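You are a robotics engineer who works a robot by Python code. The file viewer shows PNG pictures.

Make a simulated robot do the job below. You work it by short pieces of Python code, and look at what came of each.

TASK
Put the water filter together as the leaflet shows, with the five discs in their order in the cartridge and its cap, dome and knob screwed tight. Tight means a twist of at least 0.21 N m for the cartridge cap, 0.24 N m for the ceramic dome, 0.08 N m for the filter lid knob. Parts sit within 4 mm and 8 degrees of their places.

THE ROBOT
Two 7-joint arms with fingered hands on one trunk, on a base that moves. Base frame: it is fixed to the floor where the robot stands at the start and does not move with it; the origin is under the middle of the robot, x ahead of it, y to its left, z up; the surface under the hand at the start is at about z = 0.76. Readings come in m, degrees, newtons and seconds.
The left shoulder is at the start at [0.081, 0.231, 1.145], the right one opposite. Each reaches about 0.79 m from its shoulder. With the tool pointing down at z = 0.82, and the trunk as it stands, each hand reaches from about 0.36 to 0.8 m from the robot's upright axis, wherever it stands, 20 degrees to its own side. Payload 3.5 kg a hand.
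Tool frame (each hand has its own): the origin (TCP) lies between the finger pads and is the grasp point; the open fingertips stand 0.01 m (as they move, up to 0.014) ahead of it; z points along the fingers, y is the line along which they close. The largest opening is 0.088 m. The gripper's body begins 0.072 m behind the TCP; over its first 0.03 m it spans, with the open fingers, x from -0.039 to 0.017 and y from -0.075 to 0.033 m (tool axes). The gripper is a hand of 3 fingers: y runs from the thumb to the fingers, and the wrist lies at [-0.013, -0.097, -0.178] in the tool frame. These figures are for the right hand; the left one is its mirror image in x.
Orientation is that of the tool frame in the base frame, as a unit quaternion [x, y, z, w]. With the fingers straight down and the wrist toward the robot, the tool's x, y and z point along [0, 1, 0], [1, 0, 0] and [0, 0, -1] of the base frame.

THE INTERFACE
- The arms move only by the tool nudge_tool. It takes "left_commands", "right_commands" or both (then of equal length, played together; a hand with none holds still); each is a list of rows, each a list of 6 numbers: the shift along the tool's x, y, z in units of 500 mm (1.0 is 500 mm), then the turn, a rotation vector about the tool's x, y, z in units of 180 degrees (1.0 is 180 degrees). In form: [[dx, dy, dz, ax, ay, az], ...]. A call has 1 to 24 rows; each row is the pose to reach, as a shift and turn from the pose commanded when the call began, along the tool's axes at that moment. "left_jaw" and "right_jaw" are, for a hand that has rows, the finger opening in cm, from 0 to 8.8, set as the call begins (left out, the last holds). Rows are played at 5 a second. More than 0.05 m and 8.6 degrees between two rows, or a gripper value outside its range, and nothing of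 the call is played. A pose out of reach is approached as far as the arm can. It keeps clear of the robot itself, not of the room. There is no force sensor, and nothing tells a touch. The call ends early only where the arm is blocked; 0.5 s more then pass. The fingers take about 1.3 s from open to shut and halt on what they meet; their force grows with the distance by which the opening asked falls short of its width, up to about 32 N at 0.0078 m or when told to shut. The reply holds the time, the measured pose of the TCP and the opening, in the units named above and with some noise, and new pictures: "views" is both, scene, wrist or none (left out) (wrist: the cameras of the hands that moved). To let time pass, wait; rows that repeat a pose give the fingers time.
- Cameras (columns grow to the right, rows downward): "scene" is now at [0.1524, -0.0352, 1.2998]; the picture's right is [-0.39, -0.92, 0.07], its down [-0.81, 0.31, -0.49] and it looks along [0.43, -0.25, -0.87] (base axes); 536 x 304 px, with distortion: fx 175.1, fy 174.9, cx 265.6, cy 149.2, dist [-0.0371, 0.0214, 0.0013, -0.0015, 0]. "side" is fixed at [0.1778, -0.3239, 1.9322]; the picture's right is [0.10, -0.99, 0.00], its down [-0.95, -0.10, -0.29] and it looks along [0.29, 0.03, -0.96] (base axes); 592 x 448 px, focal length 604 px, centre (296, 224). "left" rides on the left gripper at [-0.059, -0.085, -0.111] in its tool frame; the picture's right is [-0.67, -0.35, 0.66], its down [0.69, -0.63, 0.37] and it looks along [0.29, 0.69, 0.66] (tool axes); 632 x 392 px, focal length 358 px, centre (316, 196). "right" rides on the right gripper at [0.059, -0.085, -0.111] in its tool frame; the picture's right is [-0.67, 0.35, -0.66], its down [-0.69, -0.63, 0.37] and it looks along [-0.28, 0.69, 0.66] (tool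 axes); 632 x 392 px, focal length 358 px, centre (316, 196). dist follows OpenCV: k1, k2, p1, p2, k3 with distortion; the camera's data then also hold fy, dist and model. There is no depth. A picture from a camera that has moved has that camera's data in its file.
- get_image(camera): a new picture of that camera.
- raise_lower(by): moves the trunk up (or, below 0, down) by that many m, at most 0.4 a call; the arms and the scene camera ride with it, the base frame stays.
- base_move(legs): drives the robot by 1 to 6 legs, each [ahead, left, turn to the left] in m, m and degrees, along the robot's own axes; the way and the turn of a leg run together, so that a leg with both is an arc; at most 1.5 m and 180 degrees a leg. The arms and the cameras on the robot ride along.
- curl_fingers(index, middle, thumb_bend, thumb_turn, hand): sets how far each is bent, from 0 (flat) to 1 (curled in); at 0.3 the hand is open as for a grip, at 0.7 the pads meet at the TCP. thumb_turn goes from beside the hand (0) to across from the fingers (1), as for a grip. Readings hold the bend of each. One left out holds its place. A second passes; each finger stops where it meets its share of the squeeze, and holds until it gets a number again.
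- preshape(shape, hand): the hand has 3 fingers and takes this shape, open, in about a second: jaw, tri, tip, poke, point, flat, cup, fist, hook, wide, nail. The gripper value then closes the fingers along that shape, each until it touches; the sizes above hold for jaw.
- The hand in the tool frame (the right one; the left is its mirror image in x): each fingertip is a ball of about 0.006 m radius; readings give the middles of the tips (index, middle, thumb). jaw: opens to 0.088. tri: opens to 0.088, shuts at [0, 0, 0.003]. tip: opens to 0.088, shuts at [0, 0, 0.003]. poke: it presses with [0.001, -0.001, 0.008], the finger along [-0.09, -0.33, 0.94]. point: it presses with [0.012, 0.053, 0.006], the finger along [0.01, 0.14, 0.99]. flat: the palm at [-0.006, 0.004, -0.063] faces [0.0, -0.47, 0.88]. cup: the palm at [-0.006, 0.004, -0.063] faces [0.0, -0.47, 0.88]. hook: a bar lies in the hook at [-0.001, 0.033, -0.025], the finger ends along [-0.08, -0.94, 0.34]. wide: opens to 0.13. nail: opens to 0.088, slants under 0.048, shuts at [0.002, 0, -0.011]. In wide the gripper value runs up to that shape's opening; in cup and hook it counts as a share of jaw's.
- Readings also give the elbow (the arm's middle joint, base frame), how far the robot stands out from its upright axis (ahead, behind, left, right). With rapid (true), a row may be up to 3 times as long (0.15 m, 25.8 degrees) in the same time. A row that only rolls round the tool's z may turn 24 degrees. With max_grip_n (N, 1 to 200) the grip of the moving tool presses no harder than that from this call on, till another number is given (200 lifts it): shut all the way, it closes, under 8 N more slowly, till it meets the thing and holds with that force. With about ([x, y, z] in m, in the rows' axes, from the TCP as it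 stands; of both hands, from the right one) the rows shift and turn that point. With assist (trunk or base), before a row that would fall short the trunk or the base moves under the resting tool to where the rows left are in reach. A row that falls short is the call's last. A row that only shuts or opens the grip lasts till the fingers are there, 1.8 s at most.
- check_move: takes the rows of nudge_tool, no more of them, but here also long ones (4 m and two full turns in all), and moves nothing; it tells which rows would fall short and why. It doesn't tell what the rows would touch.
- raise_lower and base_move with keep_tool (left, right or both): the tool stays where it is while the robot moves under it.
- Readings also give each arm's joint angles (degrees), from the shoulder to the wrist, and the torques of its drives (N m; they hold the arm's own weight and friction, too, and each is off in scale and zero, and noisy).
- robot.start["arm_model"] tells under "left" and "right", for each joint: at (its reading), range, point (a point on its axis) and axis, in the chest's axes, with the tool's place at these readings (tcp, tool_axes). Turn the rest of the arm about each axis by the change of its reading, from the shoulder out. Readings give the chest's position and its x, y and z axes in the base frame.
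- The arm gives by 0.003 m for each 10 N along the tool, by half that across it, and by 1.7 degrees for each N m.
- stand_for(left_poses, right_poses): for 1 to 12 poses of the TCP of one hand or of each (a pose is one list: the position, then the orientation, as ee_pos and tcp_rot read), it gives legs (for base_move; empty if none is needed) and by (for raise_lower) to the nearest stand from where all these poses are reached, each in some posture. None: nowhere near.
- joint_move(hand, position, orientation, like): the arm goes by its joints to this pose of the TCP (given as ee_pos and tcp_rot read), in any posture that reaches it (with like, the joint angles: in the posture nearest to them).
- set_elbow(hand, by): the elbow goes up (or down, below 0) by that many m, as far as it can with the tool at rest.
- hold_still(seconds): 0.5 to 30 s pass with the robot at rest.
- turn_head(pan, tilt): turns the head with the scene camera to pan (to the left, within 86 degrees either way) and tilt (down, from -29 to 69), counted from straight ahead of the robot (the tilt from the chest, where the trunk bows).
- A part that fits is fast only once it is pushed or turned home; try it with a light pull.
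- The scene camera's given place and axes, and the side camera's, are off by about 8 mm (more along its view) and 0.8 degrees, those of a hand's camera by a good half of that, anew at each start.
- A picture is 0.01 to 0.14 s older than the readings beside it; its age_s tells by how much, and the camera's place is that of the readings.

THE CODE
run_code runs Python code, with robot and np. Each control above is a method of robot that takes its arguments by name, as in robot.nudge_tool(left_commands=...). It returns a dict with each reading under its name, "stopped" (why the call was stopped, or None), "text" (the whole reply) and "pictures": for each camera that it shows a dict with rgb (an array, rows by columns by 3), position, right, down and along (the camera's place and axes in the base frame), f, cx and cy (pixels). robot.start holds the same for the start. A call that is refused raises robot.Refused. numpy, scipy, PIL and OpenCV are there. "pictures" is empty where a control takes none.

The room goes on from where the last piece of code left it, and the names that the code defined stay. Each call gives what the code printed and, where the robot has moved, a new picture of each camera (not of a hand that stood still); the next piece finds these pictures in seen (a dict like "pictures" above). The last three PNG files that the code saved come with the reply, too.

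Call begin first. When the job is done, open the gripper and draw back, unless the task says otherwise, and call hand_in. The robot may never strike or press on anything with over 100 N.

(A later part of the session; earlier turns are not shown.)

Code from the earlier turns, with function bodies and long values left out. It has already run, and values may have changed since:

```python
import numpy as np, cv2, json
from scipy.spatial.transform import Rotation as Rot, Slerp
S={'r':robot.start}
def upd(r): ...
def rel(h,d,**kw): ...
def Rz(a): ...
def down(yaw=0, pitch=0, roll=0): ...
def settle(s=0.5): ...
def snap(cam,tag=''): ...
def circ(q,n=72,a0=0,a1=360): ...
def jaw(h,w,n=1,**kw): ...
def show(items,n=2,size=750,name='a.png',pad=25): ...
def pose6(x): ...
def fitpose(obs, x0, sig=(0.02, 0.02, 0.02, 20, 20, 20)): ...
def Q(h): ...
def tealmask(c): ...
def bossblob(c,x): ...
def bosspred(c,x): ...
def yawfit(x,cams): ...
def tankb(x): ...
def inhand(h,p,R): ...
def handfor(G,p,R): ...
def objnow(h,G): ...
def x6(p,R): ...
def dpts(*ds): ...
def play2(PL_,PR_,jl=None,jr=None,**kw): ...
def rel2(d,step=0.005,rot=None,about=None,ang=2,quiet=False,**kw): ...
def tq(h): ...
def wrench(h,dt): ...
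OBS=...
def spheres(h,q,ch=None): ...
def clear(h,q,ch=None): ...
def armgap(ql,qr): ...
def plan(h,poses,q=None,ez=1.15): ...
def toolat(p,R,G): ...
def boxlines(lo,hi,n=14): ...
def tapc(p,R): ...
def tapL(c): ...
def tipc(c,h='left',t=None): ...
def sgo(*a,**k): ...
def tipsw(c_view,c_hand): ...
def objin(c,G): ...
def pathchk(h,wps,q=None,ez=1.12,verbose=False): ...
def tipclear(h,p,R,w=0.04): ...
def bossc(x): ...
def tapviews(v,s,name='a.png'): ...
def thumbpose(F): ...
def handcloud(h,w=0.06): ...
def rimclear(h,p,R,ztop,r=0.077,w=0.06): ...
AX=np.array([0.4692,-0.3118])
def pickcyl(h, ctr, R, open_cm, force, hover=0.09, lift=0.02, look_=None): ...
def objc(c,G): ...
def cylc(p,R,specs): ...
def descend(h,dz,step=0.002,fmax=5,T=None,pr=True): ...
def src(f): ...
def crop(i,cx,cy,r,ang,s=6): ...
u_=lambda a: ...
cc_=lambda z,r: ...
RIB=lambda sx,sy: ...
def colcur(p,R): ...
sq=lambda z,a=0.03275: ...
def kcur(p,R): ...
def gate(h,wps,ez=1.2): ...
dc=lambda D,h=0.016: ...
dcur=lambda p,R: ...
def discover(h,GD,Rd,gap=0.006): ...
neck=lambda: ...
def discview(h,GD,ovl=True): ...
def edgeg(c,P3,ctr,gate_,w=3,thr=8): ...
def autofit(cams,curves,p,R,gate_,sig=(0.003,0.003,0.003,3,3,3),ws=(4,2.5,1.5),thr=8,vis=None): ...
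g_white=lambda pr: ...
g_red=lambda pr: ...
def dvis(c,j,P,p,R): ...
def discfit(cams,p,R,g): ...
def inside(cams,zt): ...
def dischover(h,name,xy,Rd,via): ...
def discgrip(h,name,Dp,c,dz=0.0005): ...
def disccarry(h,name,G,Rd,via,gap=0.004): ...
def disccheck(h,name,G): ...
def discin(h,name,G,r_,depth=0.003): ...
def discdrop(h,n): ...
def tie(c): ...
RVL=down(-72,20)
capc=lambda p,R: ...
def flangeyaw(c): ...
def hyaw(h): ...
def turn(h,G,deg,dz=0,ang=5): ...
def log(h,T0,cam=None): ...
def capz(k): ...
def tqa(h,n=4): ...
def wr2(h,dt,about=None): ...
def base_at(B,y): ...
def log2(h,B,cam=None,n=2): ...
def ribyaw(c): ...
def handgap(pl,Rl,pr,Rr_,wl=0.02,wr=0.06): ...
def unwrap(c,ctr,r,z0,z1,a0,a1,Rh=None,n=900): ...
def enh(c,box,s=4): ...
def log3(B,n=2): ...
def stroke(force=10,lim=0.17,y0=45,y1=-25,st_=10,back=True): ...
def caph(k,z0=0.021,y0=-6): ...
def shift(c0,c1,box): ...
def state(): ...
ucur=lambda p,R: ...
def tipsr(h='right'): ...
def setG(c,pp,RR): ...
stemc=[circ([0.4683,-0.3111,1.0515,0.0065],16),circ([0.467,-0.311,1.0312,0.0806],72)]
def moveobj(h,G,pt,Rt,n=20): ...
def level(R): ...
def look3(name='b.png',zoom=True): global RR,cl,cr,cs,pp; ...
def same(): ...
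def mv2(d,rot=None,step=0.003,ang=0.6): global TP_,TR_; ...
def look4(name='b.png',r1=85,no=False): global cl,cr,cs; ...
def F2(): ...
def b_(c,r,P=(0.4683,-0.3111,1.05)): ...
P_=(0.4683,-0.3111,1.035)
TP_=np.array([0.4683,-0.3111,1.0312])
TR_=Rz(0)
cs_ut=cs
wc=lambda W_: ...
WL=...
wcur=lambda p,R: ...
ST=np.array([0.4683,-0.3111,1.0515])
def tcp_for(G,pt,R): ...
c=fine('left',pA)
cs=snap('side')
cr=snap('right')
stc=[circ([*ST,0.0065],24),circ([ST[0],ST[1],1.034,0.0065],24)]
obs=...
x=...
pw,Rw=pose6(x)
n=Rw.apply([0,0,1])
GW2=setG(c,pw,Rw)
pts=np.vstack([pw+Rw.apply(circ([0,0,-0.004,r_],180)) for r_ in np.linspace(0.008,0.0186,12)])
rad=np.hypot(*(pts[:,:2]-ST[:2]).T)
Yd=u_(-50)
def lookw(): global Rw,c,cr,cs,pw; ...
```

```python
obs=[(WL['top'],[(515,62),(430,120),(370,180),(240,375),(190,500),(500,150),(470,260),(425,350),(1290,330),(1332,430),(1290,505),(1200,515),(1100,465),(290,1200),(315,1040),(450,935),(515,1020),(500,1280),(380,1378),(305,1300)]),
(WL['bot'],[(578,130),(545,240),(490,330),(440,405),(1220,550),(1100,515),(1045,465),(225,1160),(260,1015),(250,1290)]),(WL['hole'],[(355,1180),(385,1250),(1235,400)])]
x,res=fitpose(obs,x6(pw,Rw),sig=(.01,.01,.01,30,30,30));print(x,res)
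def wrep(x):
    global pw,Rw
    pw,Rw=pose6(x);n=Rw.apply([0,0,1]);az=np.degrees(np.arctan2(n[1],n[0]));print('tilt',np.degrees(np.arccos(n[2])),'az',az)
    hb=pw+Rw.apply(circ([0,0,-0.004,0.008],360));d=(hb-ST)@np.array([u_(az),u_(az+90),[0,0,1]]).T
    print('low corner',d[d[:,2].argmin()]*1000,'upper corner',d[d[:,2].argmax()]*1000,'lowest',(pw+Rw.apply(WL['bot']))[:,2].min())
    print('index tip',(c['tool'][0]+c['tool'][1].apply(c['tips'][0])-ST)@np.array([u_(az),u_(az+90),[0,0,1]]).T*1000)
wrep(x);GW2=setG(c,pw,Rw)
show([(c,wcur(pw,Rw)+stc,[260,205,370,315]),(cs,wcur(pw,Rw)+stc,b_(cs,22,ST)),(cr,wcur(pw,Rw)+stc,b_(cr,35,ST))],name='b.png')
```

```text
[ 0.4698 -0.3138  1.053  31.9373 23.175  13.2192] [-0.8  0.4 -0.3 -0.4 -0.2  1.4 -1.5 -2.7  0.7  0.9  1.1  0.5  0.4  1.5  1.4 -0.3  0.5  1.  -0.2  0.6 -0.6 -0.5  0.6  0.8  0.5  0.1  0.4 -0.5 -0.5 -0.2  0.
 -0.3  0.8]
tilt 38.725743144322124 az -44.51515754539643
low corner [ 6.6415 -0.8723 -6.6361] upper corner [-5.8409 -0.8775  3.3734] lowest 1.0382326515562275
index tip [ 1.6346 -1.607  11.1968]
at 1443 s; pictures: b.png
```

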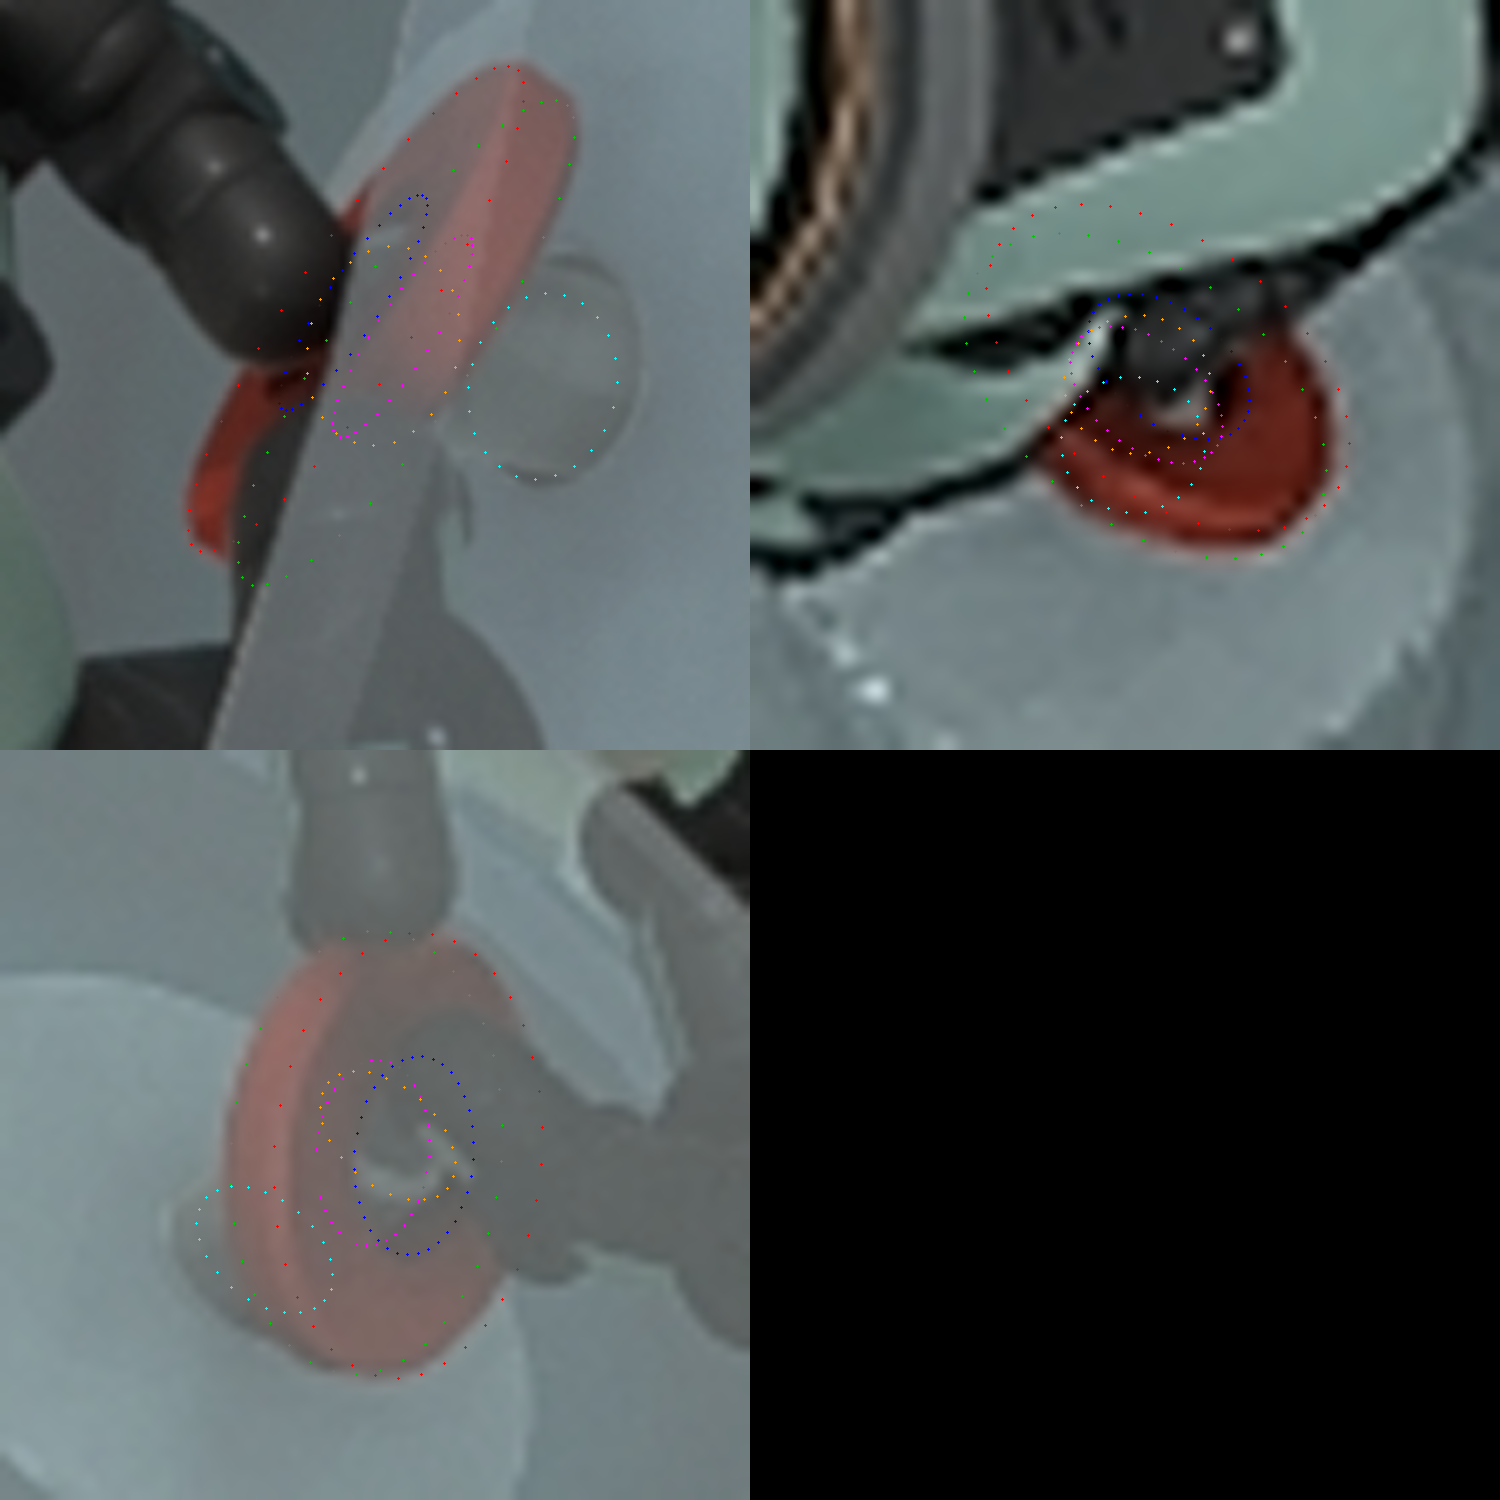

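```python
Yd=u_(-47)
rel('left',-Yd*0.0025+[0,0,-0.0045],step=0.0007)
lookw()
```

```text
left p [ 0.4668 -0.3033  1.0478] err [ 0.9 -0.   3.4] [ 0.1 -0.1 -0.3] w 0.0039 elb [0.32 0.03 1.3 ]
[ 0.4658 -0.3029  1.0478] [[-0.0027, 0.0053, -0.0104], [0.0071, -0.0022, -0.0482], [-0.0021, -0.0133, -0.0107]] 0.0039
at 1445 s; pictures: scene, left, side, b.png
```

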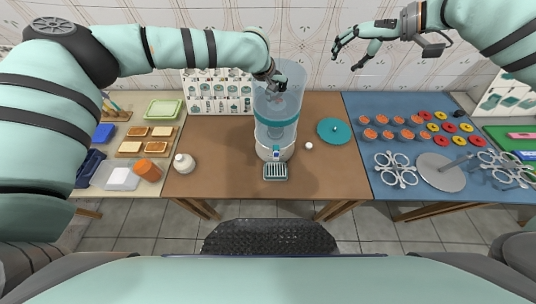

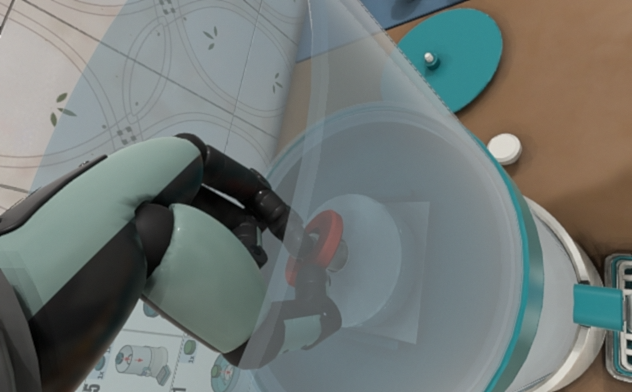

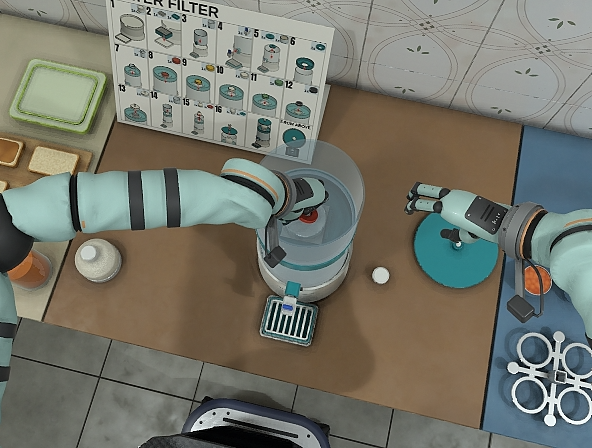

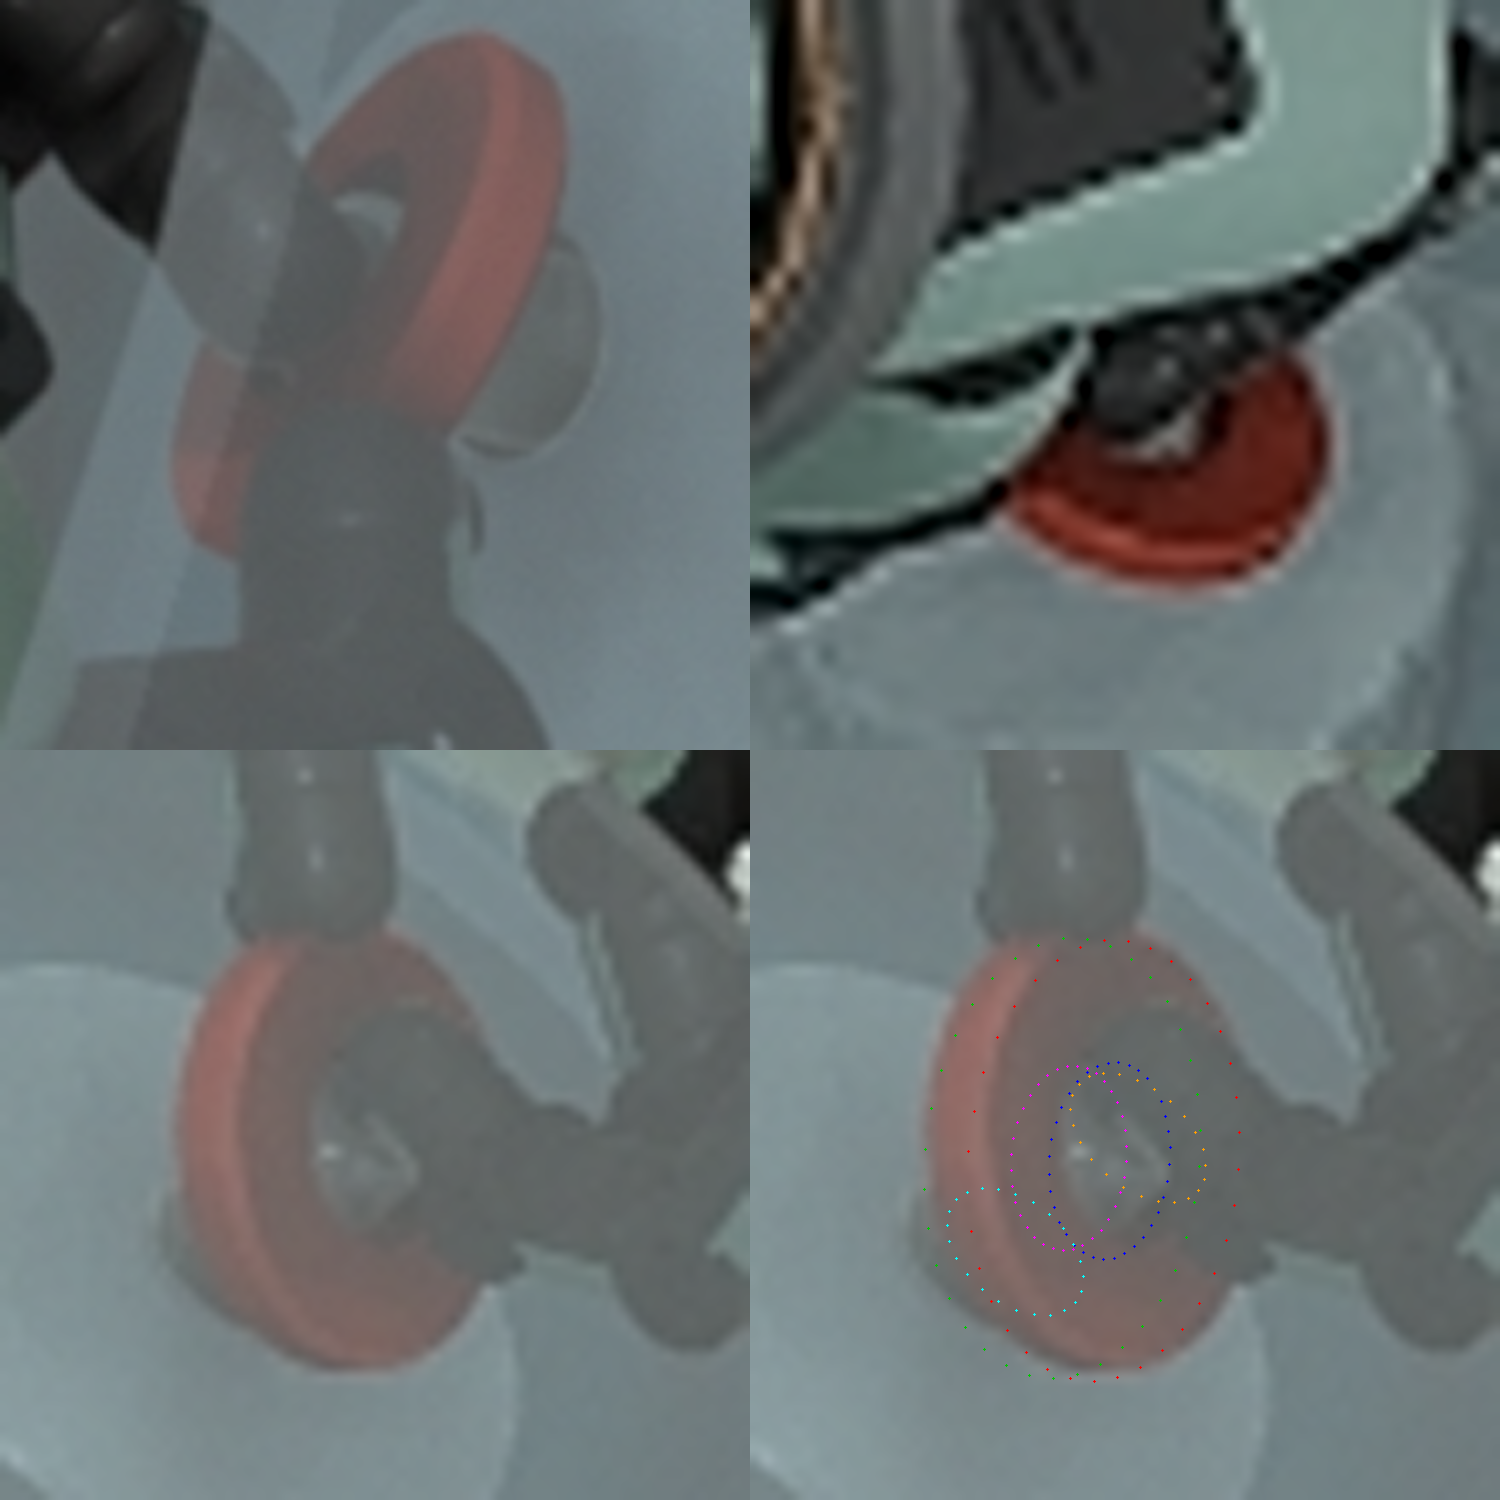

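```python
obs=[(WL['top'],[(470,32),(390,70),(315,145),(200,345),(172,460),(490,130),(465,240),(410,340),(1300,360),(1328,440),(1280,525),(1170,550),(1060,510),(240,1150),(260,1010),(390,930),(470,1020),(470,1300),(370,1368),(270,1290)]),
(WL['bot'],[(566,140),(545,250),(495,360),(455,425),(1180,590),(1080,560),(1010,505),(178,1130),(205,1000),(215,1270)]),(WL['hole'],[(315,1140),(360,1235),(1225,420),(385,160),(408,210)])]
x,res=fitpose(obs,x6(pw,Rw),sig=(.01,.01,.01,30,30,30));print(x,res)
wrep(x);GW2=setG(c,pw,Rw)
show([(c,wcur(pw,Rw)+stc,[260,205,370,315]),(cs,wcur(pw,Rw)+stc,b_(cs,22,ST)),(cr,wcur(pw,Rw)+stc,b_(cr,35,ST))],name='b.png')
```

```text
[ 0.4676 -0.3117  1.0507 24.0841 18.5456 12.024 ] [ 0.2  0.3 -0.3 -0.5 -0.1  1.8  0.7  1.5  0.4  0.3  1.   0.8  0.5  1.2  1.2 -0.3  0.3  0.9 -0.2 -0.2 -1.3 -1.6 -1.3 -1.2  0.1  0.4  0.7 -0.5 -0.5 -0.1  0.4
  0.3  0.2 -1.1 -0.4]
tilt 30.055727759716795 az -42.54197215935414
low corner [ 4.8043 -1.0009 -8.3077] upper corner [-9.0439 -0.8826 -0.2945] lowest 1.0378834690989667
index tip [-1.7254  0.2334  5.9828]
at 1445 s; pictures: b.png
```

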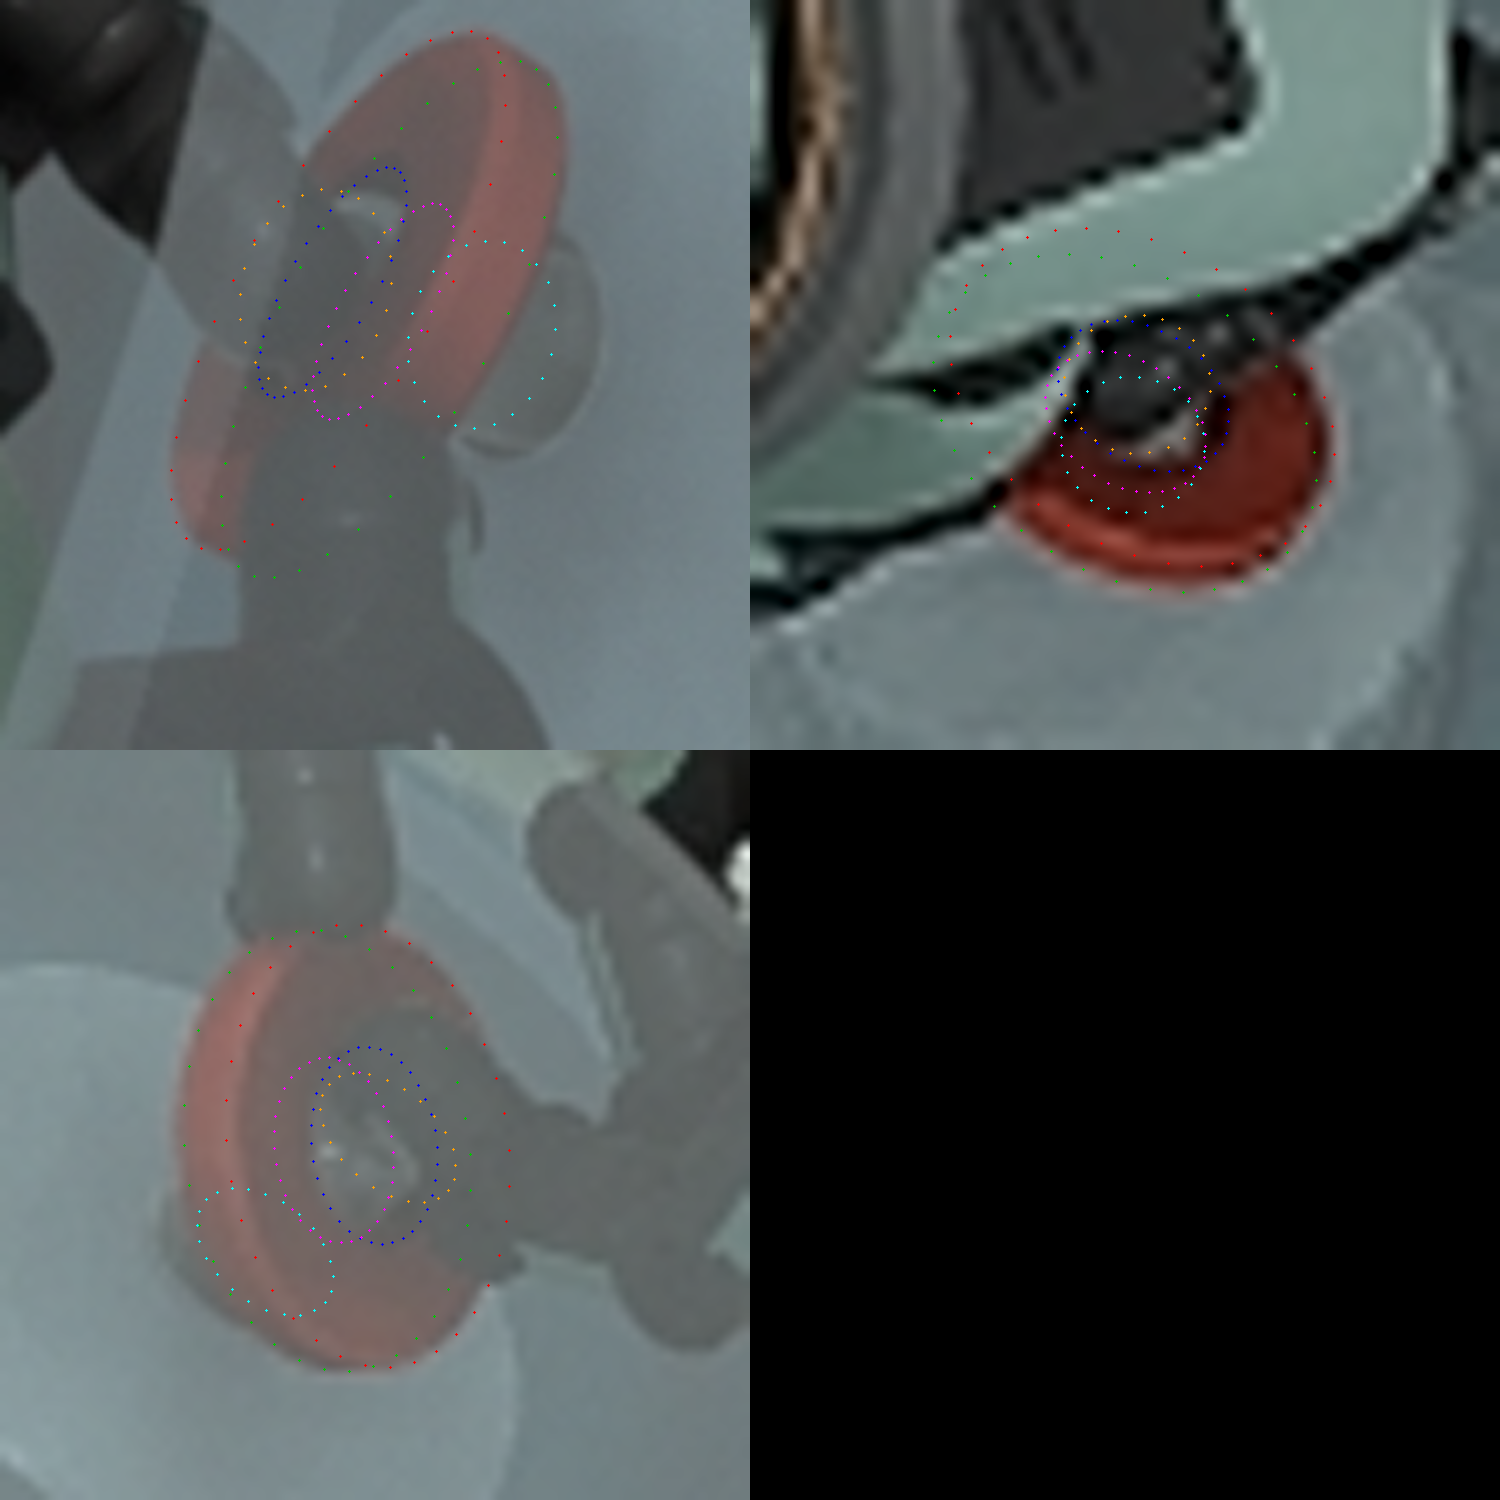

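```python
jaw('left',4.0);lookw()
```

```text
[ 0.4639 -0.303   1.0465] [[-0.0004, 0.0254, -0.0113], [0.0073, -0.0047, -0.0401], [-0.0003, -0.0264, -0.0106]] 0.041
at 1447 s; pictures: scene, left, side, b.png
```

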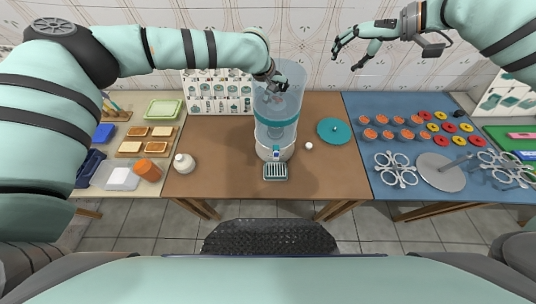

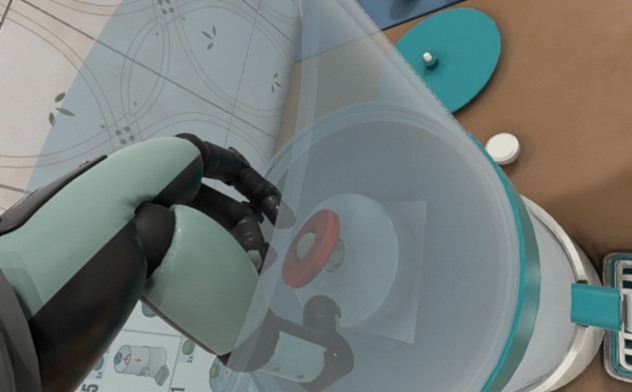

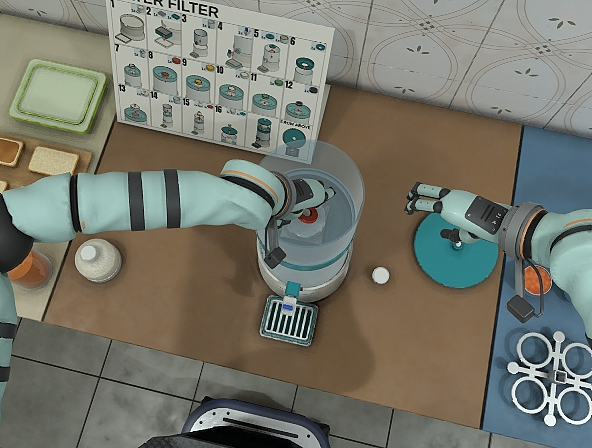

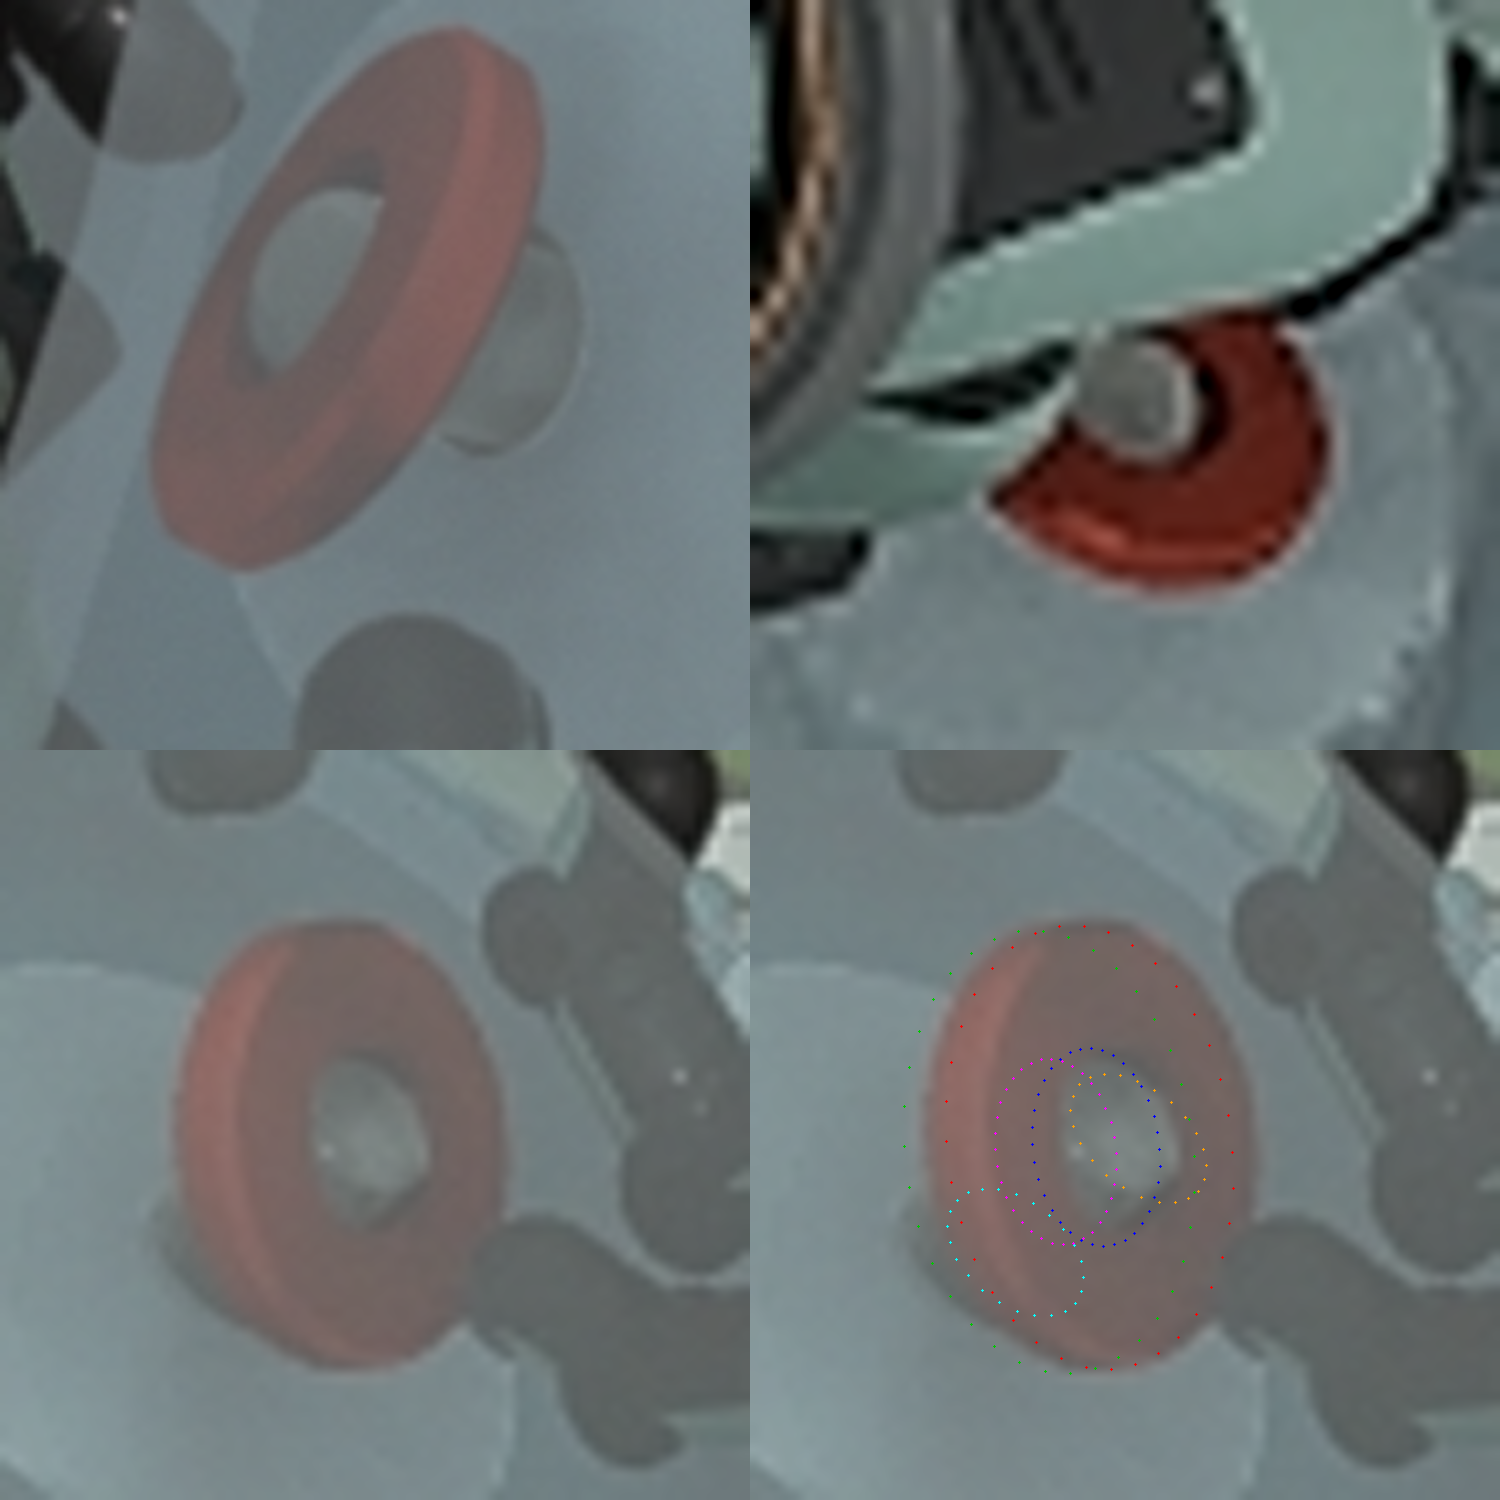

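```python
Yd=u_(-45)
rel('left',[0,0,0.013],step=0.004,quiet=True)
jaw('left',2.6);settle();c=snap('left');print(c['tips'])
th=c['tool'][0]+c['tool'][1].apply(c['tips'][2]);print(th)
tg=np.r_[(ST-Yd*0.0155)[:2],th[2]];rel('left',tg-th,step=0.003,quiet=True)
settle();c=snap('left');th=c['tool'][0]+c['tool'][1].apply(c['tips'][2]);print(th,tg)
T=tq('left');print(descend('left',0.012,step=0.002,fmax=5,T=T))
lookw()
```

```text
[[-0.0022, 0.0189, -0.0112], [0.0073, -0.0028, -0.04], [-0.0015, -0.0193, -0.0122]]
[ 0.4521 -0.2896  1.0741]
[ 0.4566 -0.2992  1.0748] [ 0.4573 -0.3001  1.0741]
1.0554 [-1.9  1.4  3.7] [-0.3 -0.5  0.6]
1.0534 [-1.3  0.   3. ] [-0.8 -0.1  0.5]
1.0514 [-1.3 -0.6  3.4] [-0.3  0.2 -0.6]
1.0494 [-1.5  0.4  2.9] [-0.7  1.3  0.5]
1.0474 [-2.4 -0.1  2.9] [ 0.6 -0.7 -1.1]
1.0454 [-2.2 -0.1  3.5] [0.1 0.2 0.2]
False
[ 0.4694 -0.3134  1.0483] [[-0.0022, 0.0189, -0.0112], [0.0073, -0.0028, -0.04], [-0.0015, -0.0193, -0.0122]] 0.0263
at 1456 s; pictures: scene, left, side, b.png
```

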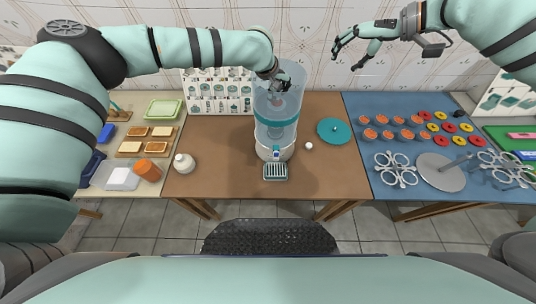

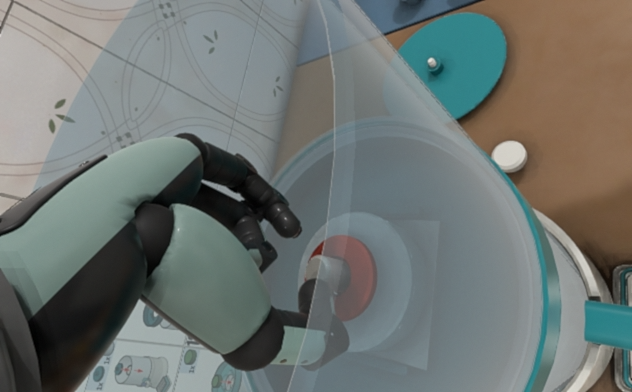

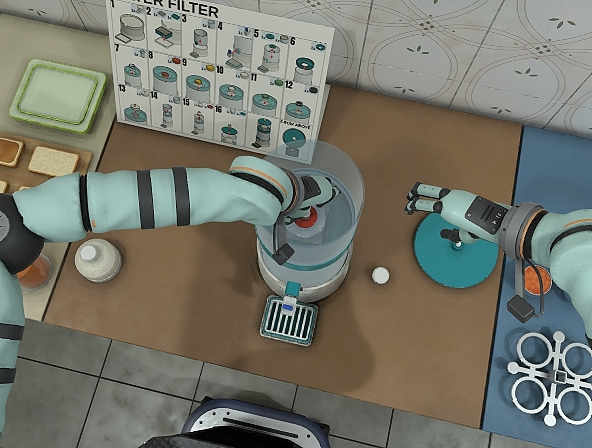

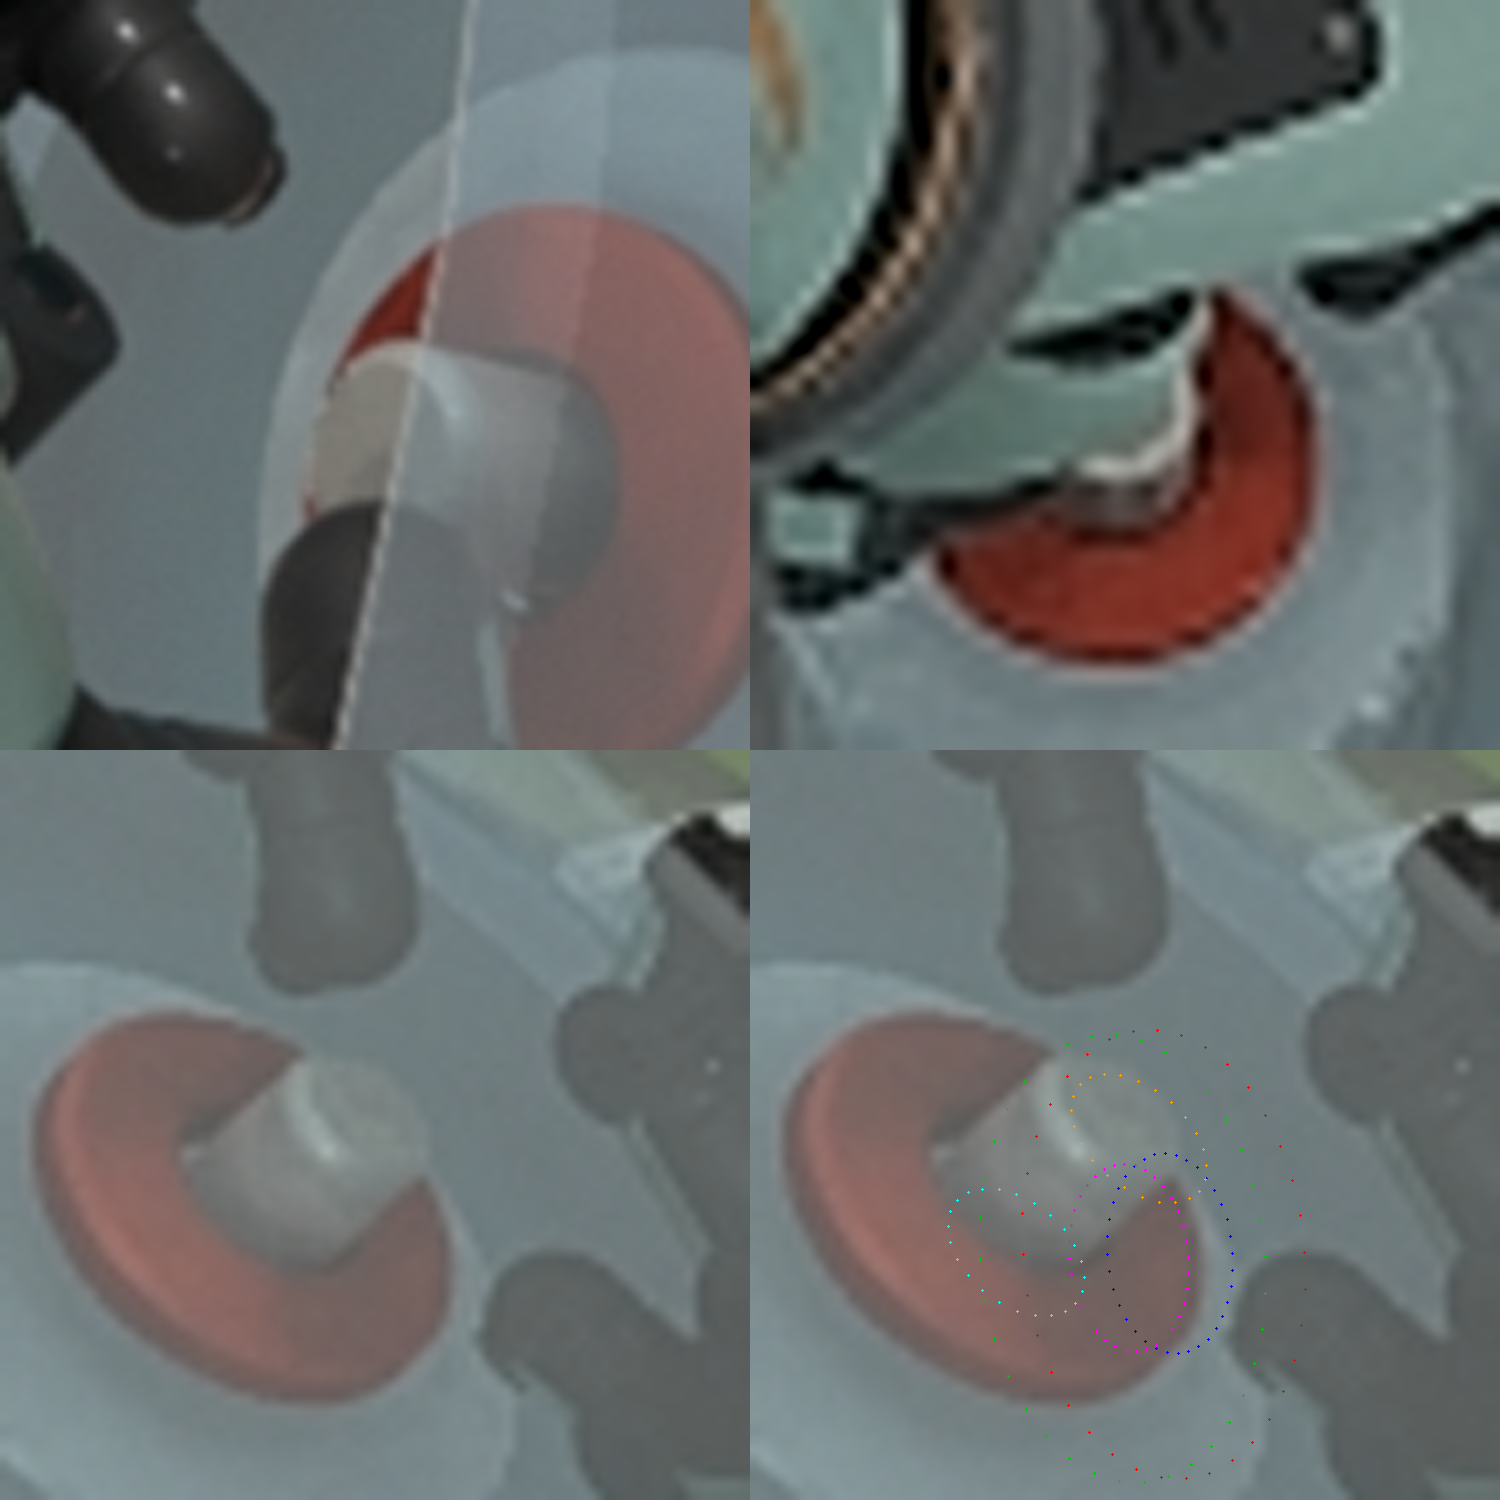

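```python
rel('left',[0,0,0.13],step=0.015)
OBS['filter'][3]=1.14
gate('left',[(np.array([0.47,-0.14,1.19]),RVL)],ez=1.24);sgo('left',(0.47,-0.14,1.19),RVL,cmin=0)
r=upd(robot.preshape(shape='tri',hand='left'));jaw('left',5.0)
settle();cs=snap('side');cr=snap('right');cl=snap('left')
q=autofit([cs,cr,cl],[circ([0,0,0,0.0186],72)],np.r_[0.467,-0.310,1.037],Rz(0),lambda pr:pr[:,0]-pr[:,1],sig=(.003,.003,.003,2,2,.01),ws=(5,3,2),thr=6);print(q)
print(shift(cs_ut,cs,[283,277,303,294]), shift(cs_ut,cs,[262,296,320,345]))
pw=q[0]+[0,0,0.001]
stc=[circ([pw[0],pw[1],1.0515,0.0065],24)]
show([(cs,wcur(pw,Rz(0))+stc,b_(cs,30,ST)),(cr,wcur(pw,Rz(0))+stc,b_(cr,45,ST)),(cl,wcur(pw,Rz(0))+stc,b_(cl,45,ST)),(cs,ucur(TP_,TR_)+stemc,b_(cs,85,P_))],name='b.png')
```

```text
left p [ 0.4693 -0.3135  1.1794] err [-1.9  0.3  4. ] [ 0.2  0.1 -0.2] w 0.0263 elb [0.31 0.02 1.36]
left gate err 0.0 j4 89 101 end [ 63.  64. -39. 101. 123. -64.  -5.]
left p [ 0.4687 -0.14    1.1946] err [-1.3  0.   4.6] [0.3 0.  0.3] w 0.0263 elb [0.24 0.22 1.28]
(array([ 0.4648, -0.309 ,  1.038 ]), Rotation.from_matrix(array([[ 0.9988,  0.0008, -0.048 ],
                            [ 0.0008,  0.9995,  0.0316],
                            [ 0.048 , -0.0316,  0.9983]])), array([-0.0022,  0.001 ,  0.001 , -1.8136, -2.7529,  0.    ]), [72, 55, 63], 0.34)
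(array([0., 0.]), 1.0) (array([0., 0.]), 1.0)
at 1464 s; pictures: scene, left, side, b.png
```

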